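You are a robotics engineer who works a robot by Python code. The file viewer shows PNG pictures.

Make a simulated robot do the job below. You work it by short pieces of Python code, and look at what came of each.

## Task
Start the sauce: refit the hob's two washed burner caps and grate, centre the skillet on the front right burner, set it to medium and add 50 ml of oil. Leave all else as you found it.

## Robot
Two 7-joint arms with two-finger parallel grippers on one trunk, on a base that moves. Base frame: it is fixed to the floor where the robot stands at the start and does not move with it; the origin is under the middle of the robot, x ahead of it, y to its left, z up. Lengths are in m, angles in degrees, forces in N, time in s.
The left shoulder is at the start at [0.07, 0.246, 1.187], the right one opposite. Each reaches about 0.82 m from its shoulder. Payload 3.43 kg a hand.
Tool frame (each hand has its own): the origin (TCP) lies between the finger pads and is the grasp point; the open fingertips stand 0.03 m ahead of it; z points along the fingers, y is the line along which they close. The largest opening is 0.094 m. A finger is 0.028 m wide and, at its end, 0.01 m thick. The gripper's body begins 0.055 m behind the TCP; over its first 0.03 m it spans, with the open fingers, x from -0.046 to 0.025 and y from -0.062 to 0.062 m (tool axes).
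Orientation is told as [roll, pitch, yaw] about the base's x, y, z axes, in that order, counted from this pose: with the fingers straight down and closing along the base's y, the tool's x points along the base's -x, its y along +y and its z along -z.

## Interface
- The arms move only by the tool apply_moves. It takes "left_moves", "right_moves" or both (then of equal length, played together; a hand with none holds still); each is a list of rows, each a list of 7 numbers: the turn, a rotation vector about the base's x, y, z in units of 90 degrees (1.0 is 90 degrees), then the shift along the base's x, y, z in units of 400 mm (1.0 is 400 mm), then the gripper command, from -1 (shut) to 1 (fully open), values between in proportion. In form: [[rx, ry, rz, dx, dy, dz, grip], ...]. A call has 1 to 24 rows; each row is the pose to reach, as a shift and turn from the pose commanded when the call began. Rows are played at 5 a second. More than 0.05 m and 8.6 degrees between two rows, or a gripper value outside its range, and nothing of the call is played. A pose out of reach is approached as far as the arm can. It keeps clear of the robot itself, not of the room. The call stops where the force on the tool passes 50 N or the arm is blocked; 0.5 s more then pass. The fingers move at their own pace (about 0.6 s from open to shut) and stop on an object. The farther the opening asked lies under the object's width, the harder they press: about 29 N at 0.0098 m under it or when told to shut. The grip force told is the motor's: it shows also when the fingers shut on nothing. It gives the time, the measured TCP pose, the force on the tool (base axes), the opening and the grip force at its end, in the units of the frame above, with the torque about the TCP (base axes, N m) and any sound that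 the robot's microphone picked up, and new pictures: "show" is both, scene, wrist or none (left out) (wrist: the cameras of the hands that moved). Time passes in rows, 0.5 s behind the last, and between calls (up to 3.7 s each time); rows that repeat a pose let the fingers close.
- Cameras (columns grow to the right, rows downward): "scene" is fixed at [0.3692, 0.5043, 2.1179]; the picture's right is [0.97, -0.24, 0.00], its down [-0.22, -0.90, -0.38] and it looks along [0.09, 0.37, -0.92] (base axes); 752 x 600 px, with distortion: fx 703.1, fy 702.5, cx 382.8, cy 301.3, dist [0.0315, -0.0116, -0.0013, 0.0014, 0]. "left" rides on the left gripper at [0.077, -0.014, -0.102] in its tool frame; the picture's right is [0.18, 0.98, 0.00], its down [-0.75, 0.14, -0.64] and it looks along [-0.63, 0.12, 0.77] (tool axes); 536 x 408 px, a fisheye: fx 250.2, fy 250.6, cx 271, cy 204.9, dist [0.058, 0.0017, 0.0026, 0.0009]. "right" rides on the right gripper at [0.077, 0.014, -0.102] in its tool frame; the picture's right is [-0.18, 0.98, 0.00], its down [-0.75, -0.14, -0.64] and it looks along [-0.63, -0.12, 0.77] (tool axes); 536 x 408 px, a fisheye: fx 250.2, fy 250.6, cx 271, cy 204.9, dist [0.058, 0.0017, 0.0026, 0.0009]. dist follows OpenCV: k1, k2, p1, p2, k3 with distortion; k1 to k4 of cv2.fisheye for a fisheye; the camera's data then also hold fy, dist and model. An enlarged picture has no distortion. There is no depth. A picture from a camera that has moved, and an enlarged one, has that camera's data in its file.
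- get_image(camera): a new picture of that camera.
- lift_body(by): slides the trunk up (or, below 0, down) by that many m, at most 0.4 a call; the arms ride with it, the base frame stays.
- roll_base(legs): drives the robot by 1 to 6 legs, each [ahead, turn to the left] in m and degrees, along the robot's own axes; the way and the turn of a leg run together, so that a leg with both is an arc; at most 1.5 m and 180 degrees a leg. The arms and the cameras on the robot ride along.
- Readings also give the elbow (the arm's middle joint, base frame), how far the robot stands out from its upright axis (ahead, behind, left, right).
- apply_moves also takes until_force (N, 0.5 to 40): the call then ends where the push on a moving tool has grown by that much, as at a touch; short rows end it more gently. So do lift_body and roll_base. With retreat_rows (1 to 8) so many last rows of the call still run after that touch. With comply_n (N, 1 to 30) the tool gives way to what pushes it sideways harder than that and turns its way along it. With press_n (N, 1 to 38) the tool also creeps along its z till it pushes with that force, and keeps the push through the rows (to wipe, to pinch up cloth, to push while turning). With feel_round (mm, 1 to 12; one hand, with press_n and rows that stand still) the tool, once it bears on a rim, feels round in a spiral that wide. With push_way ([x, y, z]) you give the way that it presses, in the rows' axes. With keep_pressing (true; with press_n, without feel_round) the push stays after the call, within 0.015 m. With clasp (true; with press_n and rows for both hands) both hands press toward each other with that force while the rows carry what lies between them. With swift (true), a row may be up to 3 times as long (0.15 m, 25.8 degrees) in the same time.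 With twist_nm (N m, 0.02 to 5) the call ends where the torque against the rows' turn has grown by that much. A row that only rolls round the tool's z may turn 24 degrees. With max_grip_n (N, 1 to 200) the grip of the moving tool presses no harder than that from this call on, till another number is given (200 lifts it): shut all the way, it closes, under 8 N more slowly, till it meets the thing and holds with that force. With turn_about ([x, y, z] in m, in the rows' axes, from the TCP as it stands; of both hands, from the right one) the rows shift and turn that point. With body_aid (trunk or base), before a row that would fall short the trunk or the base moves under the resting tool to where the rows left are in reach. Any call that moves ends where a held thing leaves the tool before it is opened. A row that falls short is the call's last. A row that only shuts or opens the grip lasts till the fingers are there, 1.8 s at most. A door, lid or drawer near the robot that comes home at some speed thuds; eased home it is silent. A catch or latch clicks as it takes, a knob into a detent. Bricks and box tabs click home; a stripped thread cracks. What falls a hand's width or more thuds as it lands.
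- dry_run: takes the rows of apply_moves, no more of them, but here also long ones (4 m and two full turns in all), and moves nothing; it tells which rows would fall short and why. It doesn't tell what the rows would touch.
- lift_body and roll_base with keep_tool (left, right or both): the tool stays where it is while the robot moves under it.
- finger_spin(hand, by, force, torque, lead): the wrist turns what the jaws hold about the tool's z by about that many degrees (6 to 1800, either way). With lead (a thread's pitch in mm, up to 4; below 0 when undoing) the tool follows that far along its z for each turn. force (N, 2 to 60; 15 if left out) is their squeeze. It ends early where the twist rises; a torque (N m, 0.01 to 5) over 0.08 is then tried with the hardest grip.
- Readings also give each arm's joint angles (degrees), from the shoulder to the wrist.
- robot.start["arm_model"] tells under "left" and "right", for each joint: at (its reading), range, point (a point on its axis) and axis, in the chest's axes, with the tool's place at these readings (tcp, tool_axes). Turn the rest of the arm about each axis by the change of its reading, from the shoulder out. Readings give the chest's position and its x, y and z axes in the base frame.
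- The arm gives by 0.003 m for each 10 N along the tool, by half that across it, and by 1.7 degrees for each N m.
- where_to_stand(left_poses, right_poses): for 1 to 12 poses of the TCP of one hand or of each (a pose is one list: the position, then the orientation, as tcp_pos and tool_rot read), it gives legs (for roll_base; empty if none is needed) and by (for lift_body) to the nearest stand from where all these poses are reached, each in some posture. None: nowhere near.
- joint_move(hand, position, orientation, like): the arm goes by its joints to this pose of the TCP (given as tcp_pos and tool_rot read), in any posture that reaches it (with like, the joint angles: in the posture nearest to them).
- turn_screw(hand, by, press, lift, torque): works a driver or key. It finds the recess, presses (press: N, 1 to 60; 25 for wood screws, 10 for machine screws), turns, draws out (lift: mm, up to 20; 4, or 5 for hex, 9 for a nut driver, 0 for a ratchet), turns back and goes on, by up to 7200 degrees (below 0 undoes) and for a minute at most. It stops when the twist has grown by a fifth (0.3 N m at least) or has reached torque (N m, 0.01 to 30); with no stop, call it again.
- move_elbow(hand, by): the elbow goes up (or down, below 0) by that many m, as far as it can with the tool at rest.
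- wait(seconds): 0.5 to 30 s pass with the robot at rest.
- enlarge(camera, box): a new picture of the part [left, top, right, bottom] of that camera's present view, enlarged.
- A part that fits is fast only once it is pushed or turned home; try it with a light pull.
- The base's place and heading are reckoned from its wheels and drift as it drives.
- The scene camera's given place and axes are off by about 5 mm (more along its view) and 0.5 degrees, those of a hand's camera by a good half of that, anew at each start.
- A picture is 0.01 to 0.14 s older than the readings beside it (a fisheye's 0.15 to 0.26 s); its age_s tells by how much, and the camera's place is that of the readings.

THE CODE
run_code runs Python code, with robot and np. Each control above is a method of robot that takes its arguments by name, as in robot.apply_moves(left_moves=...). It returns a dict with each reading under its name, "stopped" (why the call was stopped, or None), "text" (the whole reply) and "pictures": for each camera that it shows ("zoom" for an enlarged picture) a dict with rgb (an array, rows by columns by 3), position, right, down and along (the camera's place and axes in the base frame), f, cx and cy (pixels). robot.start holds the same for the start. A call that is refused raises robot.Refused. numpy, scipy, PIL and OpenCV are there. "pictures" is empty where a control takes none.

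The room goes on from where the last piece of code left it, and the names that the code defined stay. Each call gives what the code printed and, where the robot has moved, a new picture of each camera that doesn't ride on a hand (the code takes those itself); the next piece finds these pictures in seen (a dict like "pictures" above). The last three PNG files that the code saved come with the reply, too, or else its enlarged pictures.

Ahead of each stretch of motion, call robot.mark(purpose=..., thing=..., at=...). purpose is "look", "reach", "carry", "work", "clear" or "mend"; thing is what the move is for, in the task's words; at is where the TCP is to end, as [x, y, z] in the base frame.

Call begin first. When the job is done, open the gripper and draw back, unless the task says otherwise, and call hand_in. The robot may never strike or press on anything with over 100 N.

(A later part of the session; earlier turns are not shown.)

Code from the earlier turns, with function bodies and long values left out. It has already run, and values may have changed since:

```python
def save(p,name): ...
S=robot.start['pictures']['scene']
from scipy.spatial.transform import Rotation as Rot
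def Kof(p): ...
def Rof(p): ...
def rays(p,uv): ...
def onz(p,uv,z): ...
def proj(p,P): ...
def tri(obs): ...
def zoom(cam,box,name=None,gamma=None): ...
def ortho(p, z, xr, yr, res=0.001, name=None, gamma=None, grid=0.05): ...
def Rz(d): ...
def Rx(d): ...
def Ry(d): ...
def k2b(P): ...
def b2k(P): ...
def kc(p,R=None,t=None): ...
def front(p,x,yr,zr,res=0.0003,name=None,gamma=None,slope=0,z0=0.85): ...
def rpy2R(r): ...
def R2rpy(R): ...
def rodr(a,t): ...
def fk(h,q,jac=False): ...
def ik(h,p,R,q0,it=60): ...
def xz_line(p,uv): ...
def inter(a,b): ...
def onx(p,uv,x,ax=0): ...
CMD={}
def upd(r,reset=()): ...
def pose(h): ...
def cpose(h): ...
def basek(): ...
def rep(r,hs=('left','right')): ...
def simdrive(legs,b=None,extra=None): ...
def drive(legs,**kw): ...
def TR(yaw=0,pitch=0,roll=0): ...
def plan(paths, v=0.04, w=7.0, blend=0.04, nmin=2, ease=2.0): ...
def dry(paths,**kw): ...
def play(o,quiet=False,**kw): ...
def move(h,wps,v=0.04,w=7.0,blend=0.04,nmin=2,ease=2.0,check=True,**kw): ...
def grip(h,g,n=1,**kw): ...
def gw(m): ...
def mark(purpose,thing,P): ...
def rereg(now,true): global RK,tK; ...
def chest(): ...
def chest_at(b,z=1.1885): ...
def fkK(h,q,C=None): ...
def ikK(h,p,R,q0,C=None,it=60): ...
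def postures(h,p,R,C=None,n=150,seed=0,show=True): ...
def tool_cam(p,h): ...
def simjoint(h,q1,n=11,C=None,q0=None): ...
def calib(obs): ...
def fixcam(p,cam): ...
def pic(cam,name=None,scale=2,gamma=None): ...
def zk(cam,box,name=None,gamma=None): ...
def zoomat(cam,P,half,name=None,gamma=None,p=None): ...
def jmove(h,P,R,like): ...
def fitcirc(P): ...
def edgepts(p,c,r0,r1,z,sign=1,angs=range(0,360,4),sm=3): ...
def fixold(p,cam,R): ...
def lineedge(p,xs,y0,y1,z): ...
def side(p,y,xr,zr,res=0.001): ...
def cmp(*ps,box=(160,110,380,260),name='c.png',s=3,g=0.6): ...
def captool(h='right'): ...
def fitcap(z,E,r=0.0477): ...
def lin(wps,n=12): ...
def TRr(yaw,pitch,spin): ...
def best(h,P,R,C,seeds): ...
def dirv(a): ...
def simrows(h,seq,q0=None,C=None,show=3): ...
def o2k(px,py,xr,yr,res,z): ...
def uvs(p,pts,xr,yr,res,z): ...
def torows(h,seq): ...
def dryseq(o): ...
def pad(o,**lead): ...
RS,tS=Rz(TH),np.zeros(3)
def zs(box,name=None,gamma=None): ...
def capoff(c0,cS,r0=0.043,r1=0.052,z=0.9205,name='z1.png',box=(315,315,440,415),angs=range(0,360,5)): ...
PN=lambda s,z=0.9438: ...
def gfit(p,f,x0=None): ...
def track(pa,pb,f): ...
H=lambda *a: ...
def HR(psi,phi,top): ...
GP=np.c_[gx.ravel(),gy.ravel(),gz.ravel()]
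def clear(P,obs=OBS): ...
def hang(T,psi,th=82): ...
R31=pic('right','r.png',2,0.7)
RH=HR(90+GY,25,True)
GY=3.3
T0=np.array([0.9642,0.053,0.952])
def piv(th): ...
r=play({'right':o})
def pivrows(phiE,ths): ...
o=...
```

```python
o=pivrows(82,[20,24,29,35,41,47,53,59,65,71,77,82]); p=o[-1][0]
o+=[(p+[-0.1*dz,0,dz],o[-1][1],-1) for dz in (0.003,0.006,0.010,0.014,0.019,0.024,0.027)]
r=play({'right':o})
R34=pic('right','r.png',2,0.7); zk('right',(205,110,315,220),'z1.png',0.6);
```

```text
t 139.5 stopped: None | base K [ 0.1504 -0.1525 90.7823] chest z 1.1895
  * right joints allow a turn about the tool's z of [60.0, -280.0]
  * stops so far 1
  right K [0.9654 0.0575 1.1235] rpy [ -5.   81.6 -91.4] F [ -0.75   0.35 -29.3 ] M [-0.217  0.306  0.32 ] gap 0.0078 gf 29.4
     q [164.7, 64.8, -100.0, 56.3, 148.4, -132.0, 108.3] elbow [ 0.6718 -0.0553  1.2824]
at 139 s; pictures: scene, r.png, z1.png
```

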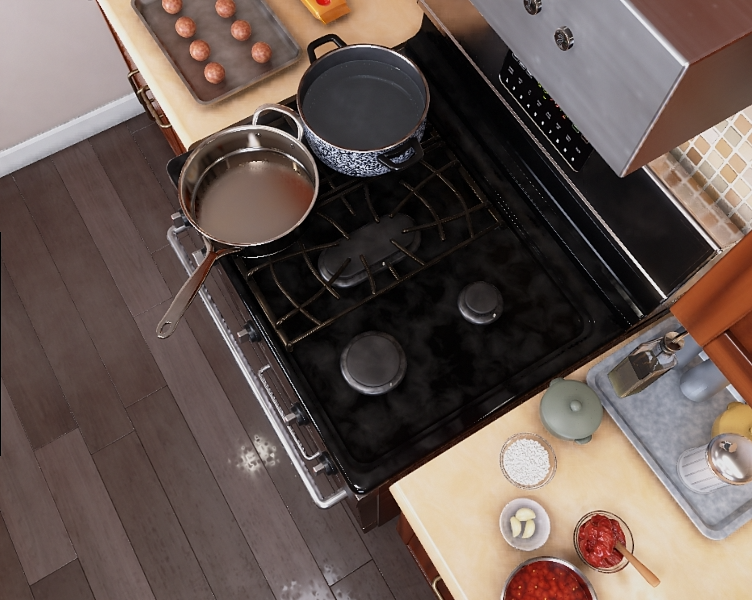

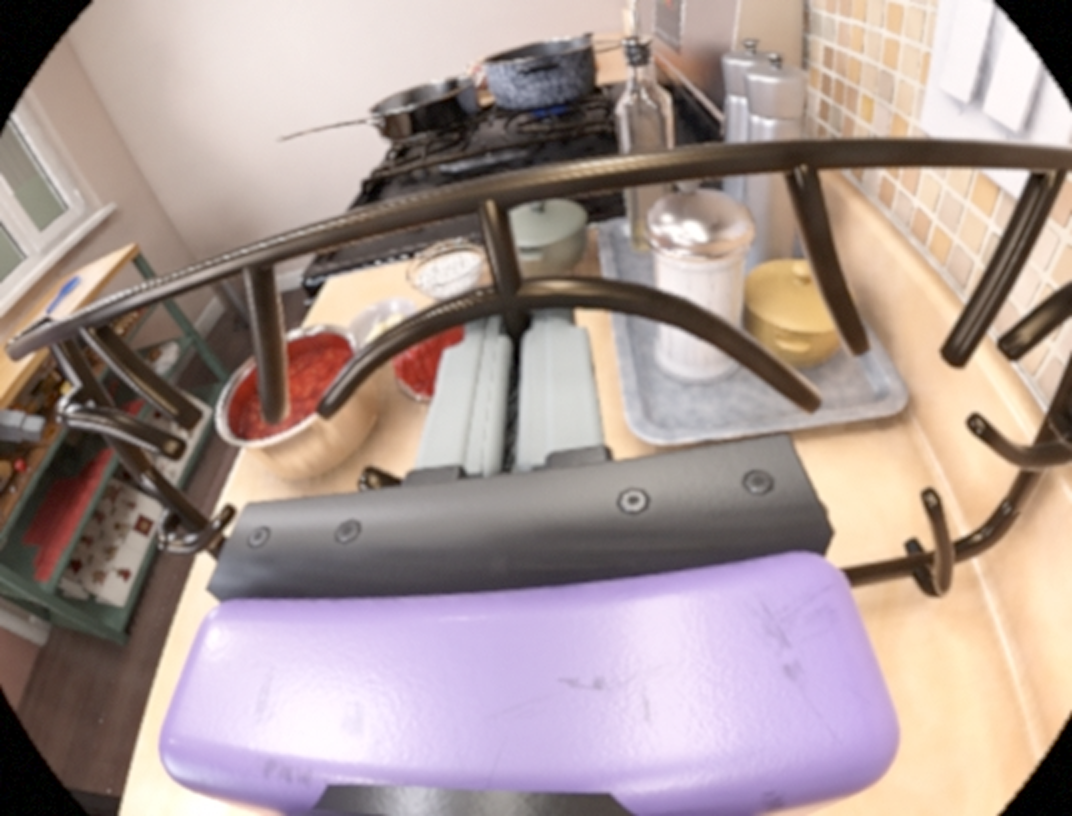

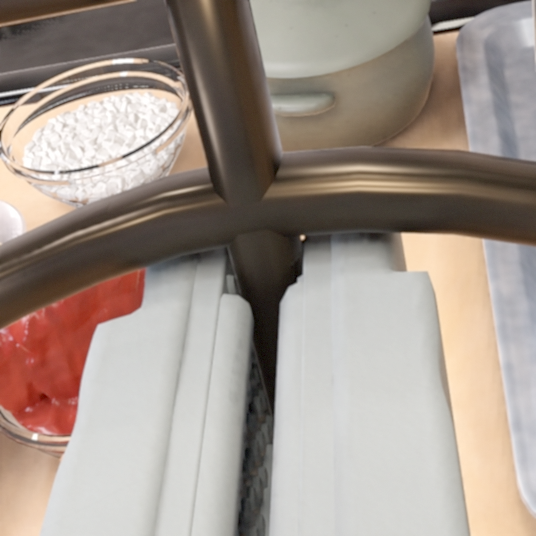

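```python
f31=np.array([(518,206),(505,141),(360,318),(313,328),(236,344),(213,381),(768,297),(795,240),(885,255),(932,249),(932,329),(915,418),(712,105),(328,195),(910,100),(172,260),(241,460)])/2
f34=np.array([(509,300),(491,203),(328,409),(274,415),(192,421),(176,449),(814,403),(857,347),(953,360),(1007,352),(975,423),(931,496),(797,172),(258,268),(1047,177),(93,332),(229,512)])/2
GM=np.array([onz(R31,u,0.9545) for u in f31]); G0=np.array([0.9622,0.078,0.953])
x,e=gfit(R34,f34,np.array([0.965,0.075,1.14,80,0,0])); print(x,e)
P,R=pose('right'); print('hanger in tool',(x[:3]-P)@R)
Rg=Rot.from_euler('xyz',x[3:],degrees=True).as_matrix(); pts=((GP-[0,0.0735,0])@Rz(3.2).T)@Rg.T+x[:3]; print(pts.min(0),pts.max(0), 'long axis',Rg@dirv(3.2),'tool y',R[:,1])
print('backsplash',onz(R34,[H(950,520),H(1010,690),H(900,410)],0.914))
```

```text
[ 0.9648  0.0719  1.1414 77.578   3.9002  0.3917] 0.9169451735710205
hanger in tool [0.0198 0.     0.0116]
[0.7272 0.0199 0.9358] [1.2101 0.1209 1.1744] long axis [ 0.9997  0.0188 -0.0135] tool y [ 0.998   0.0615 -0.0127]
backsplash [[ 1.2061  0.0965  0.914 ]
 [ 1.2062 -0.0202  0.914 ]
 [ 1.2069  0.1946  0.914 ]]
at 139 s; pictures: none, as the robot has not moved
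```

```python
p,R=cpose('right'); print(p)
wr=[(p+[-0.03,0,0.02],HR(92,84,True)),((0.85,0.075,1.22),HR(91,85,True)),((0.725,0.13,1.24),HR(90,85,True))]
o=plan({'right':wr},v=0.022,w=3,ease=4,blend=0.05); simrows('right',o['right']); assert dryseq(o); r=play(o)
R35=pic('right','r.png',2,0.7); f35=track(R34,R35,f34); zk('right',(205,110,315,220),'z1.png',0.6);
print(clear(hang(pose('right')[0],90,78)))
```

```text
[0.9615 0.0535 1.1286]
0 [0.959 0.054 1.13 ] q [ 165.   62. -100.   61.  149. -133.  107.] elbow [ 0.675 -0.05   1.292] wrist [ 0.97  -0.134  1.156] e 0.000
3 [0.926 0.056 1.154] q [ 164.   53.  -99.   75.  150. -135.  103.] elbow [ 0.653 -0.037  1.334] wrist [ 0.933 -0.132  1.175] e 0.000
6 [0.877 0.068 1.196] q [ 163.   39.  -99.   91.  150. -136.  102.] elbow [ 0.611 -0.019  1.384] wrist [ 0.882 -0.121  1.213] e 0.000
9 [0.824 0.087 1.223] q [ 161.   27.  -98.  106.  150. -136.  100.] elbow [0.563 0.003 1.419] wrist [ 0.826 -0.103  1.24 ] e 0.000
12 [0.765 0.113 1.234] q [ 157.   15.  -95.  120.  151. -135.   98.] elbow [0.508 0.028 1.439] wrist [ 0.766 -0.077  1.25 ] e 0.000
15 [0.727 0.129 1.24 ] q [ 155.    7.  -93.  128.  153. -134.   97.] elbow [0.47  0.041 1.446] wrist [ 0.728 -0.06   1.256] e 0.000
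16 [0.725 0.13  1.24 ] q [ 155.    7.  -93.  128.  153. -134.   97.] elbow [0.467 0.042 1.446] wrist [ 0.725 -0.059  1.257] e 0.000
dry 17 rows: every row is in reach
t 143.3 stopped: None | base K [ 0.1504 -0.1525 90.7823] chest z 1.1876
  * right joints allow a turn about the tool's z of [90.0, -270.0]
  * stops so far 1
  right K [0.726  0.1349 1.2377] rpy [ -5.5  84.6 -94.7] F [  0.14  -0.33 -30.1 ] M [-0.299  0.087  0.08 ] gap 0.0078 gf 29.0
     q [156.4, 7.4, -92.2, 126.8, 150.2, -131.7, 96.0] elbow [0.4651 0.0343 1.4475]
{'can': 0.07415250449783038, 'sugar': 0.11779264959996494, 'oil': 0.24980046444699555, 'mill1': 0.3034457329193289, 'mill2': 0.24653949897327218, 'green': 0.26782841042031924, 'paste': 0.09068278581199353, 'glass': 0.35827105423254635, 'jar': 0.35709745704696627, 'pot': 0.789057676091222, 'skillet': 0.8259754528785083, 'wall': 0.2690013581939954}
at 143 s; pictures: scene, r.png, z1.png
```

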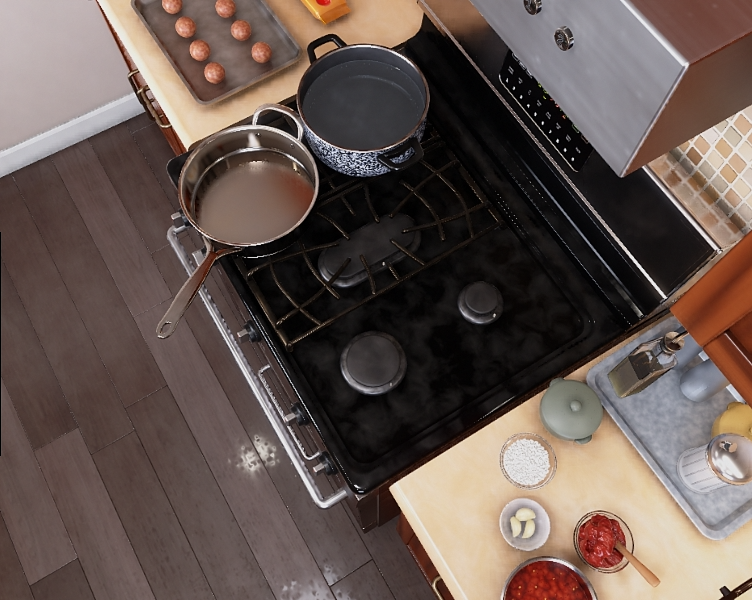

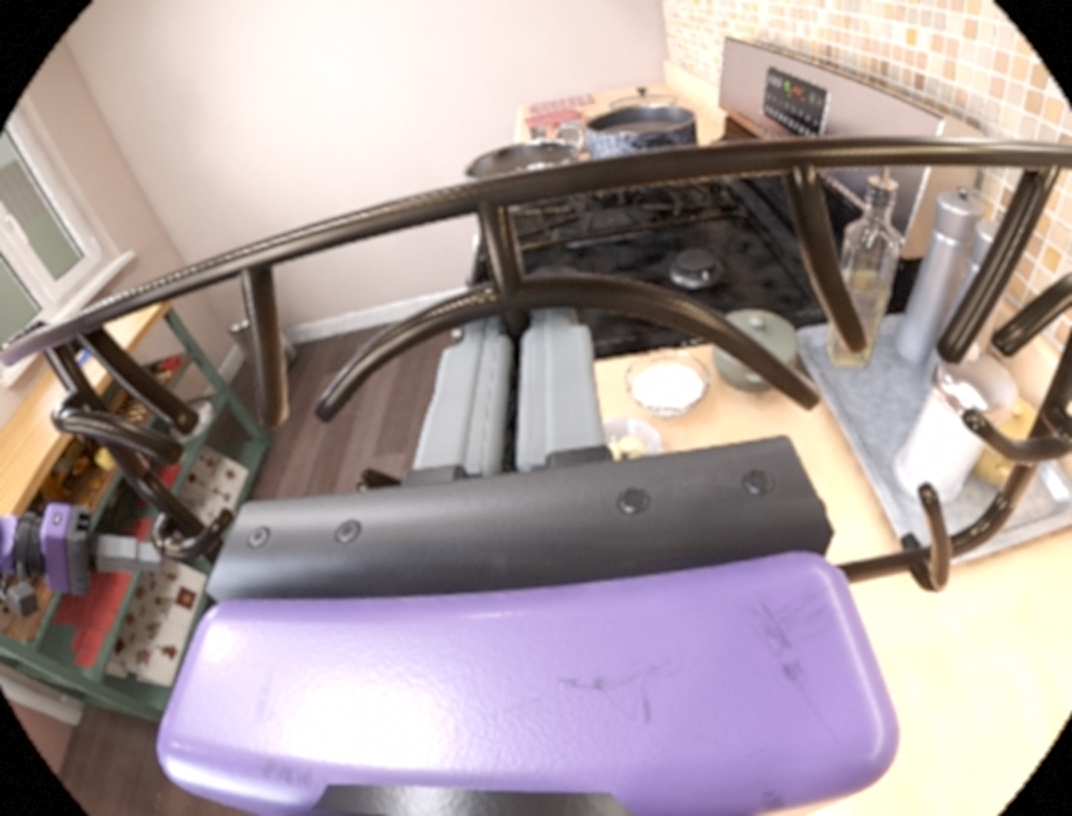

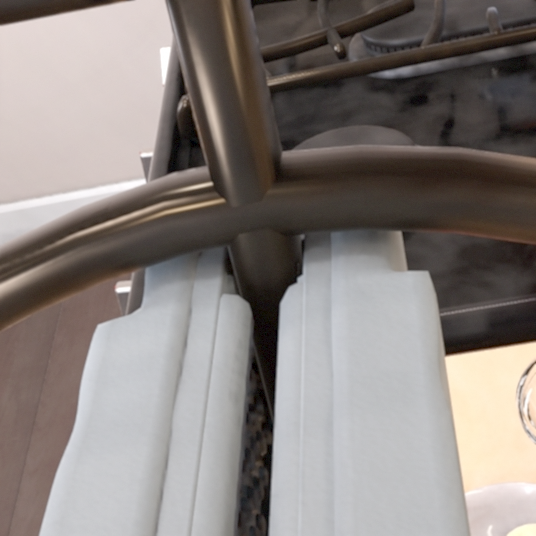

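```python
cm=CMD['right']; print(cpose('right')[0]-pose('right')[0])
r=drive([[0.42,0]])
R36=pic('right','r.png',2,0.7); L36=pic('left','l.png',2,0.7)
ortho(R36,0.92,(0.45,1.2),(0.5,1.35),0.0008,'o1.png',0.5,0.05);
```

```text
[-0.001  -0.0049  0.0023]
t 146.7 stopped: None | base K [ 0.1433  0.2745 90.3823] chest z 1.1882
  * stops so far 1
  left K [0.2039 0.6632 0.983 ] rpy [-44.6   0.1 118.9] F [ 0.01 -0.51  0.1 ] M [ 0.02  -0.004  0.   ] gap 0.0 gf 22.7
     q [132.7, 11.7, 43.0, 129.7, 11.9, 22.9, 18.7] elbow [-0.1401  0.5681  1.3669]
  right K [0.7227 0.5535 1.2386] rpy [ -5.2  84.8 -95.4] F [  0.87  -0.78 -30.3 ] M [-0.348  0.096  0.   ] gap 0.0078 gf 28.9
     q [156.4, 7.3, -92.3, 127.2, 150.5, -131.5, 95.8] elbow [0.4596 0.4574 1.4491]
at 147 s; pictures: scene, r.png, l.png, o1.png
```

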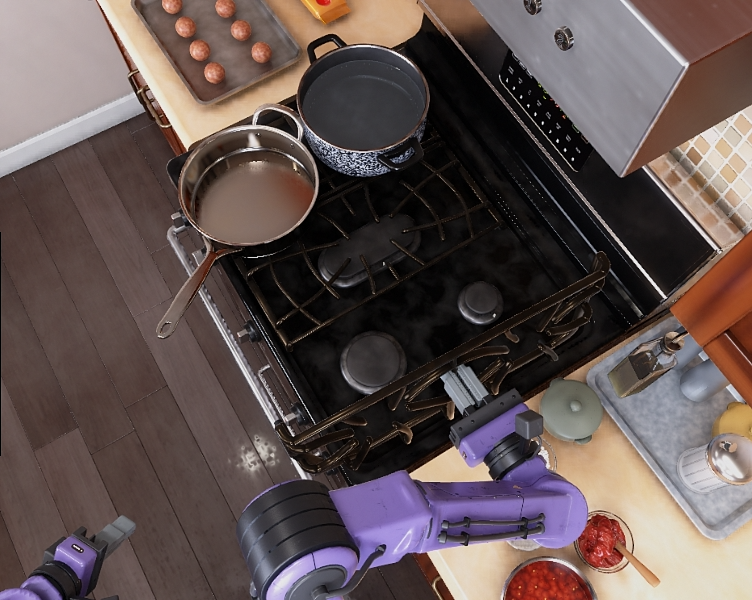

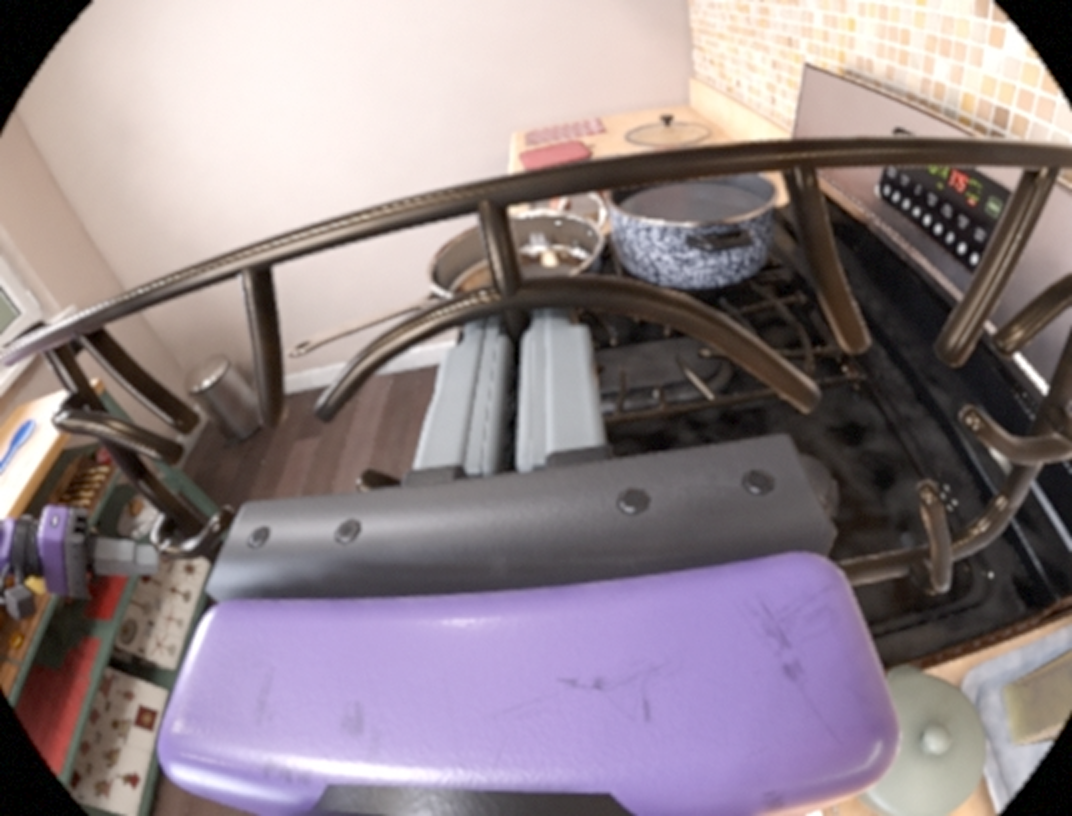

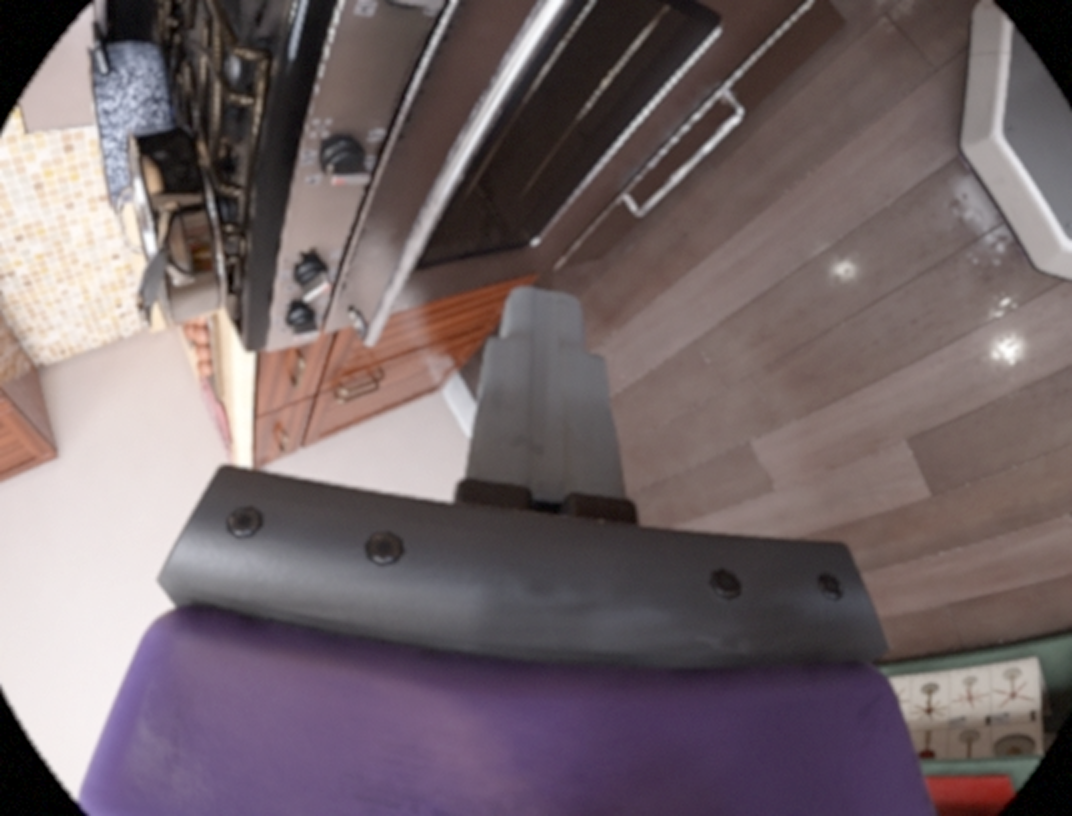

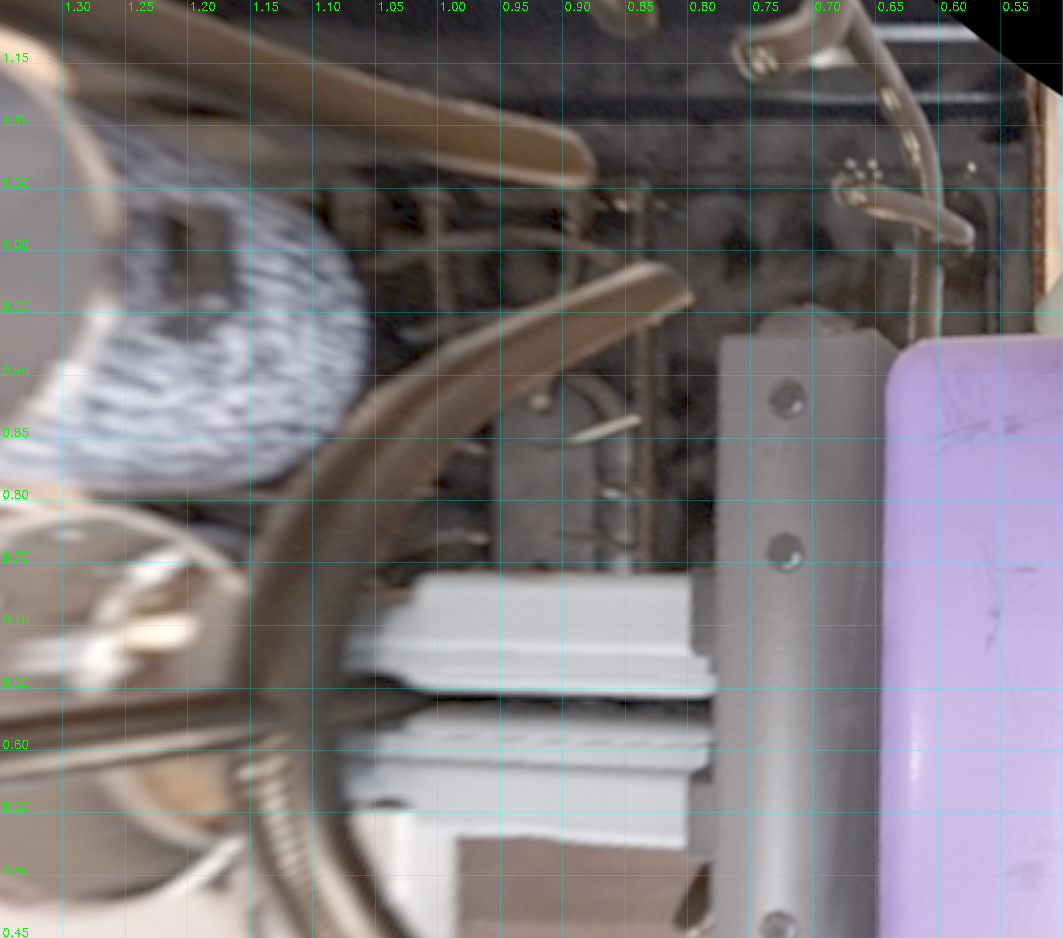

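```python
S36=kc(seen['scene'],RS,tS)
f36=np.array([(509,298),(491,202),(323,413),(273,420),(187,424),(174,454),(811,405),(857,346),(953,357),(1005,349),(970,415),(928,488),(800,170),(257,268),(1048,175),(88,335),(228,516)])/2
x,e=gfit(R36,f36,np.array([0.72,0.57,1.25,80,0,0])); print(x,e)
P,R=pose('right'); print('hanger in tool',(x[:3]-P)@R)
Rg=Rot.from_euler('xyz',x[3:],degrees=True).as_matrix(); print('long axis',Rg@dirv(3.2))
zs36=zs((260,230,620,500),'z1.png',0.55)
print('tips pred',proj(zs36,P+0.03*R[:,2]+0.0135*R[:,0]))
ortho(zs36,1.283,(0.42,1.05),(0.42,0.72),0.0007,'o1.png',0.55,0.05);
ortho(kc(S,RS,tS),0.90,(0.53,1.12),(0.5,0.95),0.0006,'o2.png',0.4,0.05);
```

```text
[ 0.7245  0.5647  1.2561 81.5837  3.8217 -2.8013] 1.1407612585508686
hanger in tool [0.0185 0.0016 0.0096]
long axis [ 0.9991 -0.0407 -0.0115]
tips pred [370.3138 253.6937]
at 147 s; pictures: z1.png, o1.png, o2.png
```

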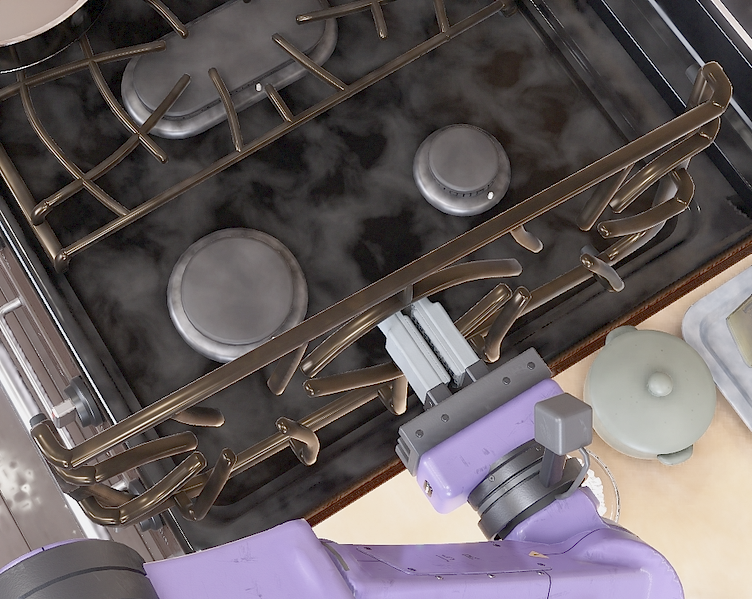

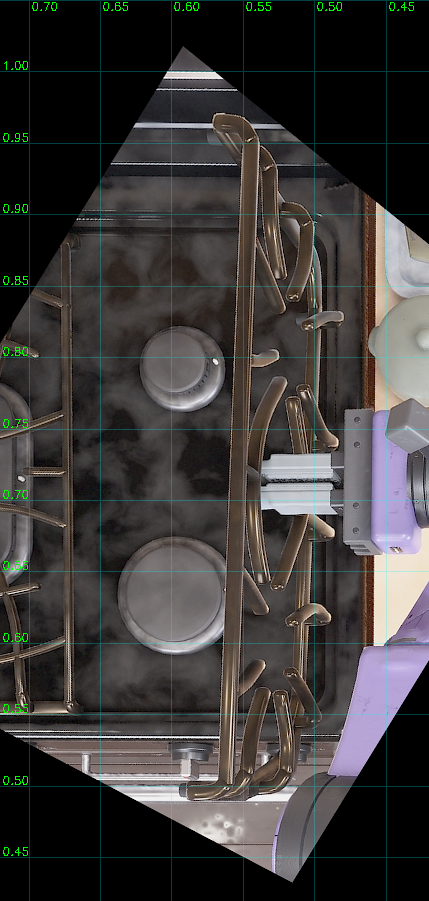

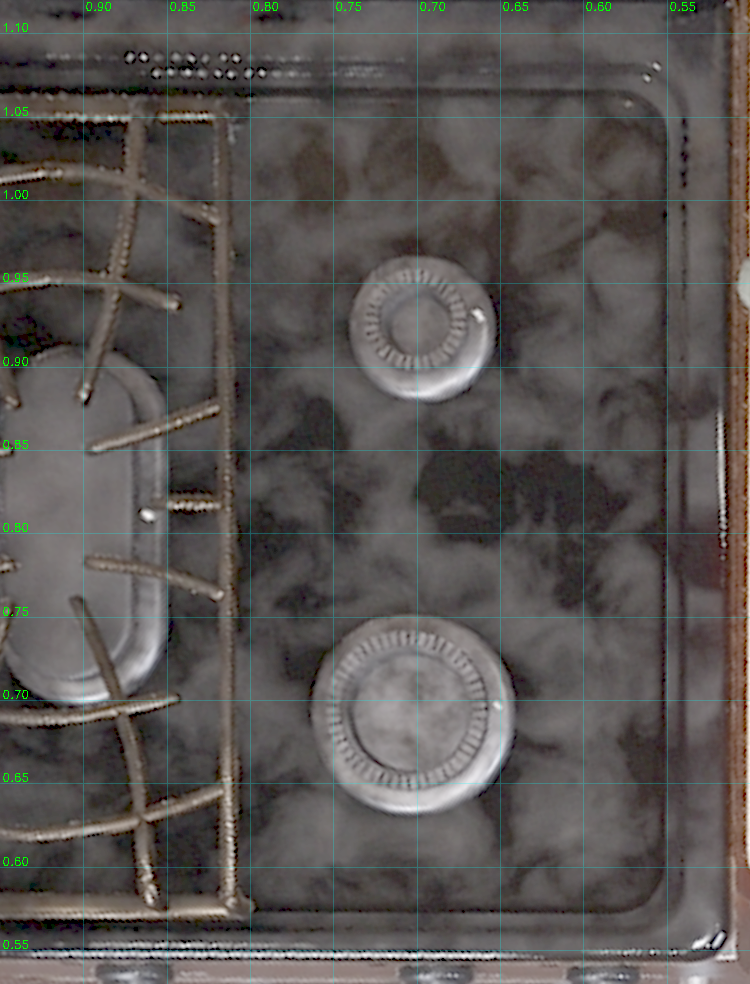

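```python
PSI=92.3
wr=[((0.765,0.57,1.21),HR(91.5,85,True)),((0.802,0.568,1.14),HR(PSI,85,True)),((0.802,0.566,1.102),HR(PSI,85,True))]
o=plan({'right':wr},v=0.018,w=3,ease=4,blend=0.04); simrows('right',o['right']); assert dryseq(o); r=play(o)
R37=pic('right','r.png',2,0.7)
zs37=zs((260,190,640,500),'z1.png',0.55)
ortho(zs37,0.92,(0.53,1.12),(0.5,0.95),0.0006,'o2.png',0.45,0.05);
```

```text
0 [0.724 0.554 1.237] q [ 156.    8.  -92.  127.  151. -131.   96.] elbow [0.465 0.459 1.446] wrist [0.724 0.365 1.255] e 0.000
3 [0.749 0.563 1.22 ] q [ 155.   14.  -89.  121.  152. -131.   94.] elbow [0.496 0.462 1.435] wrist [0.752 0.374 1.237] e 0.000
6 [0.78  0.569 1.182] q [ 153.   23.  -86.  114.  153. -131.   91.] elbow [0.54  0.464 1.411] wrist [0.786 0.38  1.198] e 0.000
9 [0.799 0.568 1.135] q [ 150.   32.  -83.  109.  154. -131.   86.] elbow [0.577 0.464 1.382] wrist [0.807 0.379 1.152] e 0.000
12 [0.802 0.566 1.104] q [ 148.   37.  -80.  107.  155. -132.   83.] elbow [0.595 0.465 1.364] wrist [0.81  0.377 1.121] e 0.000
13 [0.802 0.566 1.102] q [ 147.   37.  -80.  107.  155. -132.   83.] elbow [0.596 0.465 1.363] wrist [0.81  0.377 1.119] e 0.000
dry 14 rows: every row is in reach
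t 150.7 stopped: None | base K [ 0.1433  0.2745 90.3823] chest z 1.1886
  * right joints allow a turn about the tool's z of [100.0, -260.0]
  * stops so far 1
  right K [0.7969 0.5645 1.1048] rpy [  0.3  85.  -87.3] F [ -1.22   0.54 -30.9 ] M [-0.274  0.113  0.04 ] gap 0.0078 gf 29.0
     q [153.1, 37.2, -81.3, 108.5, 148.0, -126.4, 78.2] elbow [0.5892 0.4432 1.3748]
at 151 s; pictures: scene, r.png, z1.png, o2.png
```

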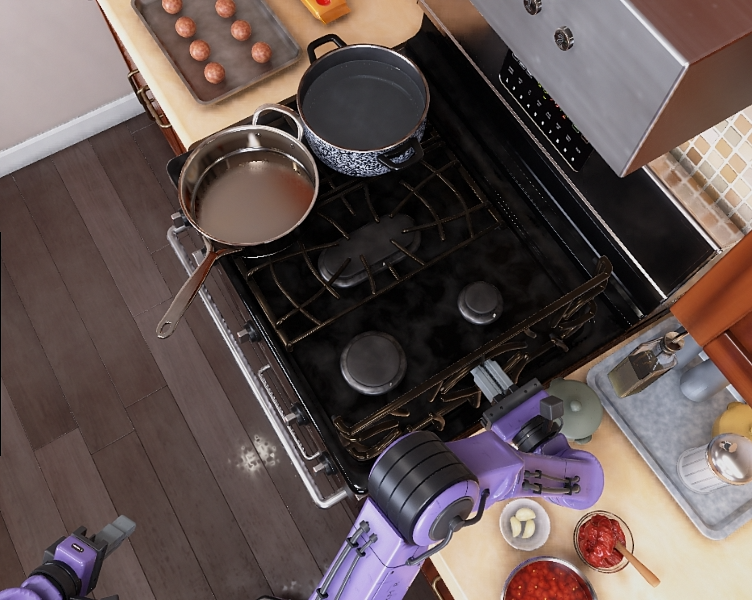

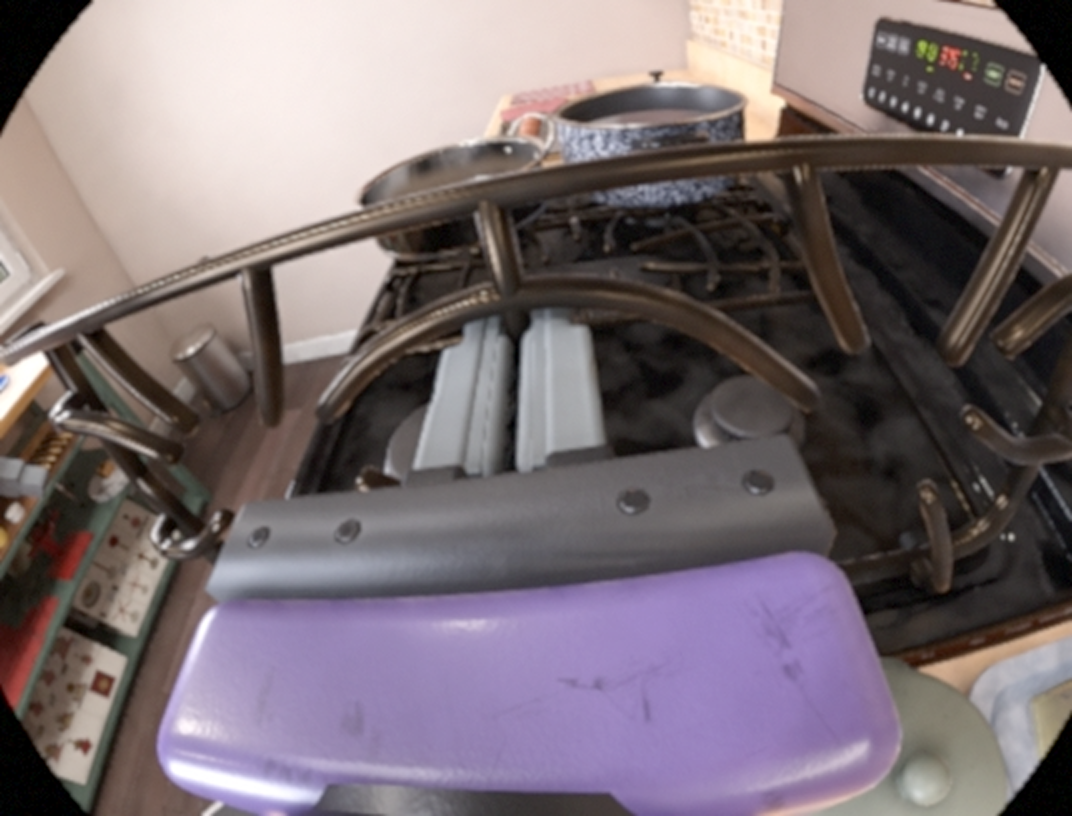

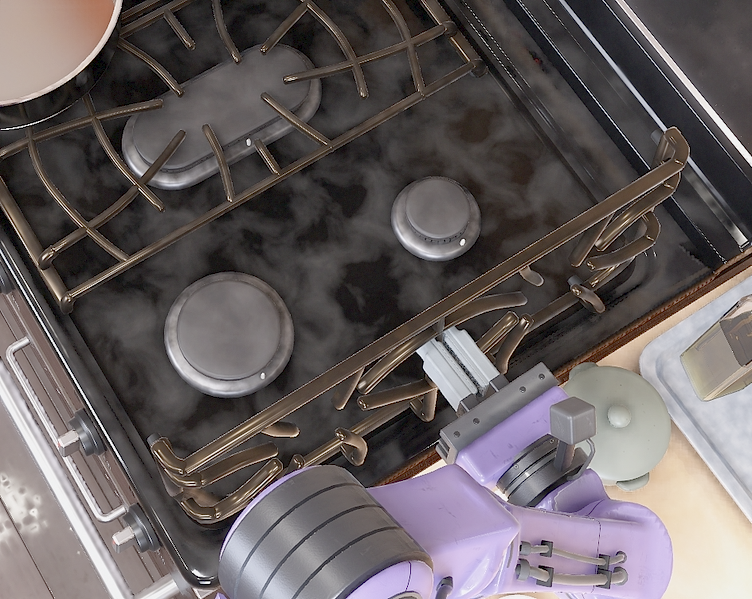

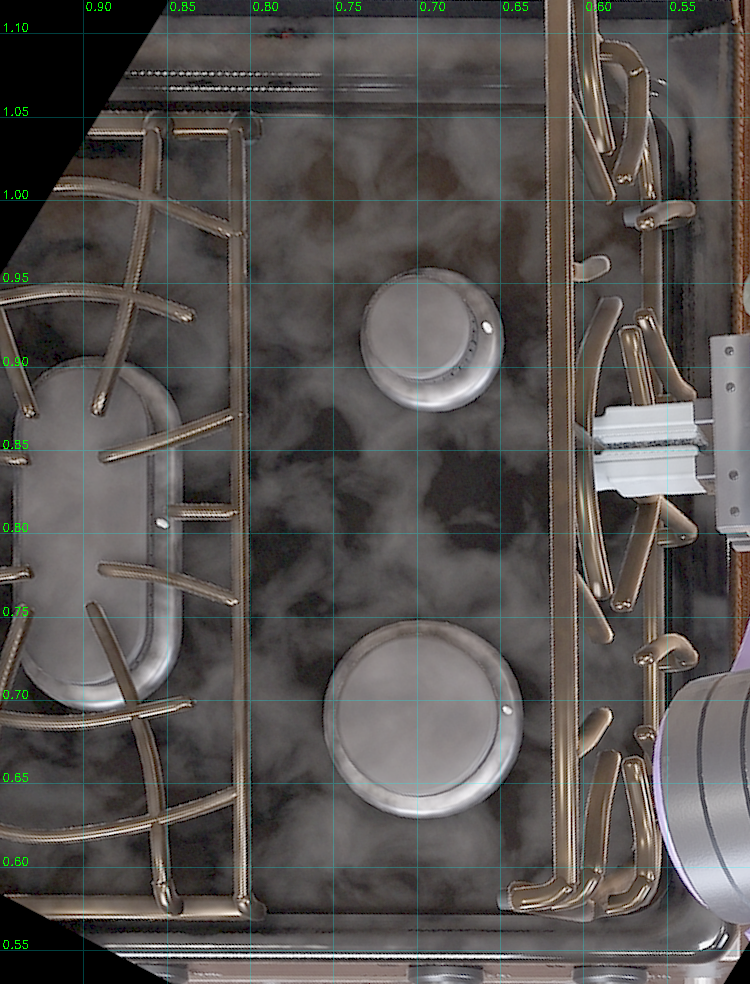

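```python
p,R=cpose('right'); p=p+[0.002,0.003,0]
o=[(p+[0,0,-dz],R,-1) for dz in np.arange(0.004,0.042,0.004)]
r=play({'right':o},until_force=8)
print(cpose('right')[0])
zs38=zs((260,190,640,500)); ortho(zs38,0.905,(0.53,1.12),(0.5,0.95),0.0006,'o2.png',0.45,0.05); R38=pic('right','r.png',2,0.7)
```

```text
OFF by 0.022871601198392846
t 152.7 stopped: stopped in row 8 (right hand): the force on the tool changed by as much as was asked; the commanded pose now lies on the row's line, as far along as the tool got | base K [ 0.1433  0.2745 90.3823] chest z 1.1878
  * right joints allow a turn about the tool's z of [100.0, -250.0]
  * stops so far 1
  * stopped in row 8 (right hand) the force on the tool changed by as much as was asked; the commanded pose now lies on the row's line, as far along as the tool got
  right K [0.7978 0.5694 1.084 ] rpy [  2.2  85.6 -85.7] F [  1.35   1.78 -26.6 ] M [-0.23   0.023  0.08 ] gap 0.0078 gf 29.8
     q [152.5, 40.7, -79.0, 107.2, 147.9, -124.9, 74.8] elbow [0.6015 0.4418 1.3653]
[0.7978 0.5694 1.084 ]
at 153 s; pictures: scene, o2.png, r.png
```

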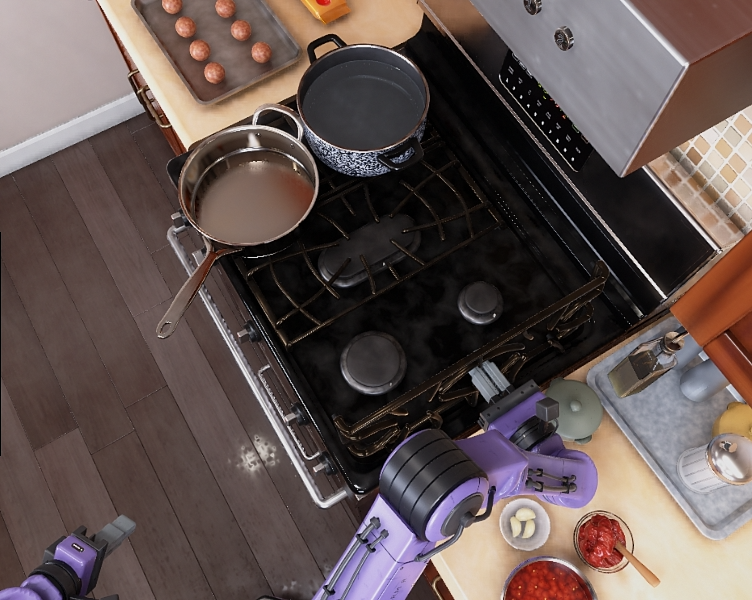

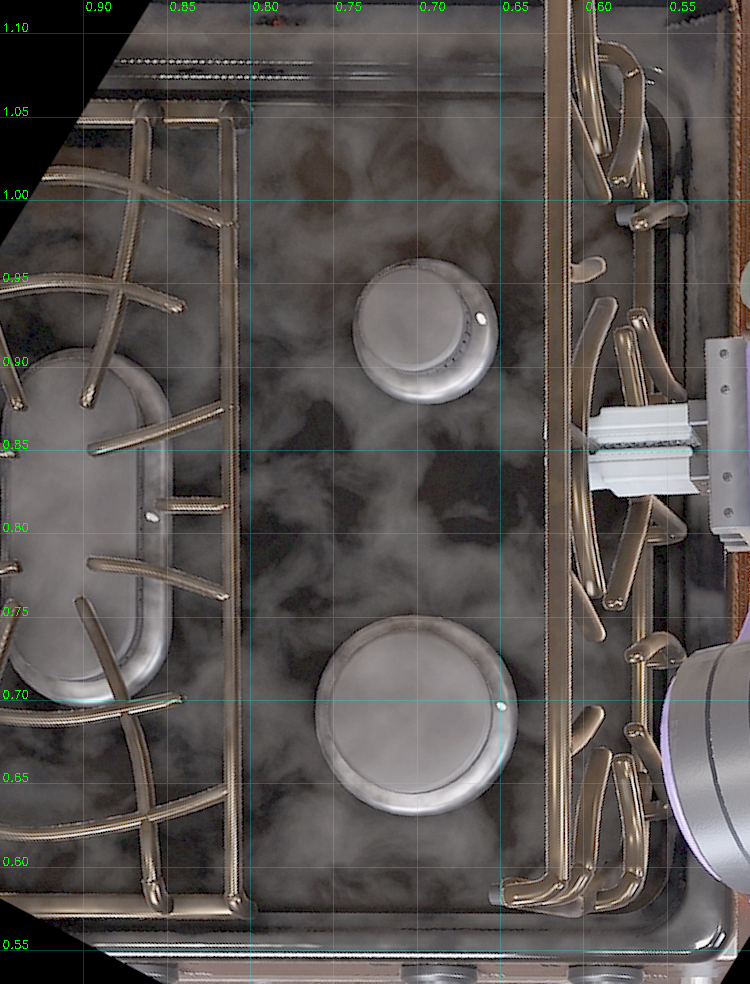

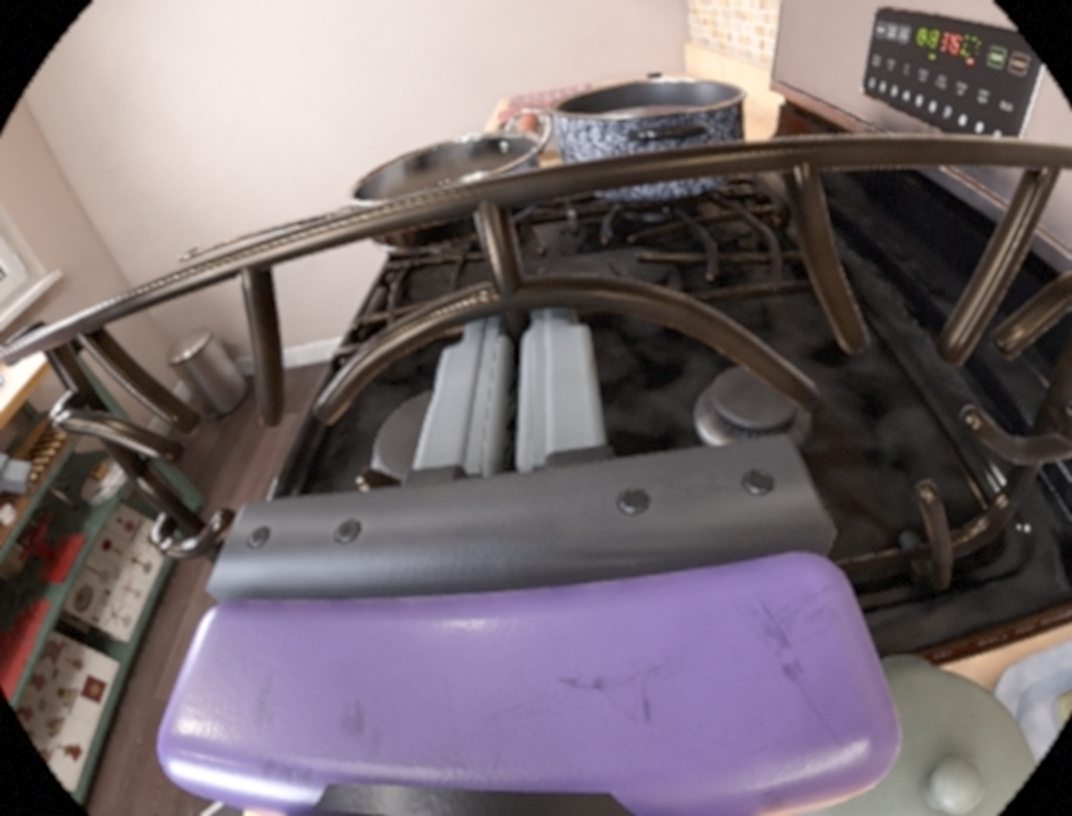

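```python
Pt=pose('right')[0].copy(); YC=Pt[1]+0.0045; ZF=Pt[2]-0.178-0.006
def lay(th,dy=0,dx=0,phi=None,nrm=0.032,dz=0):
    t=np.radians(th); zc=max(0.006,0.012*np.cos(t)+0.002*np.sin(t))
    P=np.array([Pt[0]+dx,YC+dy+0.175*np.cos(t)-nrm*np.sin(t),ZF+zc+0.175*np.sin(t)+nrm*np.cos(t)-0.003+dz])
    return (P,HR(PSI,th+4.5 if phi is None else phi,True),-1)
print(ZF,lay(81)[0],Pt)
# keep the grate's long axis fixed: turn about the K x axis
def RHx(phi): return Rx(phi-85)@HR(PSI,85,True)
ths=[80,78,75,71,66,61,56,51,46,41,37,34,32,31]
o=[(lay(th,dy=np.interp(th,[31,60],[-0.005,0]),dx=np.interp(th,[31,70],[0.002,0]))[0],RHx(th+4.5),-1) for th in ths]
simrows('right',o); assert dryseq({'right':o}); r=play({'right':o})
zs39=zs((260,190,640,500)); ortho(zs39,0.91,(0.53,1.12),(0.5,0.95),0.0006,'o2.png',0.45,0.05); R39=pic('right','r.png',2,0.6); zk('right',(205,110,315,220),'z1.png',0.6);
```

```text
0.8999999999999999 [0.7978 0.5697 1.0809] [0.7978 0.5694 1.084 ]
0 [0.798 0.573 1.081] q [ 151.   40.  -79.  107.  147. -124.   75.] elbow [0.606 0.452 1.361] wrist [0.805 0.384 1.099] e 0.000
3 [0.798 0.601 1.079] q [ 144.   33.  -76.  107.  145. -117.   76.] elbow [0.579 0.49  1.364] wrist [0.805 0.417 1.126] e 0.000
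6 [0.798 0.645 1.068] q [ 132.   23.  -73.  104.  141. -105.   82.] elbow [0.536 0.544 1.351] wrist [0.806 0.479 1.162] e 0.000
9 [0.799 0.682 1.046] q [122.  16. -73.  98. 134. -97.  92.] elbow [0.505 0.583 1.321] wrist [0.807 0.546 1.179] e 0.000
12 [0.8   0.701 1.028] q [116.  14. -73.  93. 128. -93.  98.] elbow [0.493 0.599 1.299] wrist [0.807 0.588 1.181] e 0.000
13 [0.8   0.702 1.026] q [116.  14. -73.  92. 128. -93.  99.] elbow [0.492 0.601 1.296] wrist [0.807 0.592 1.18 ] e 0.000
dry 14 rows: every row is in reach
t 156.0 stopped: None | base K [ 0.1433  0.2745 90.3823] chest z 1.1889
  * right joints allow a turn about the tool's z of [80.0, -290.0]
  * stops so far 1
  right K [0.7981 0.703  1.0287] rpy [ -1.9  35.3 -89.2] F [ -0.41   5.37 -12.3 ] M [-0.353 -0.198  0.07 ] gap 0.0078 gf 29.3
     q [117.0, 14.1, -71.8, 91.2, 125.1, -91.1, 98.7] elbow [0.492  0.5939 1.3039]
at 156 s; pictures: scene, o2.png, r.png, z1.png
```

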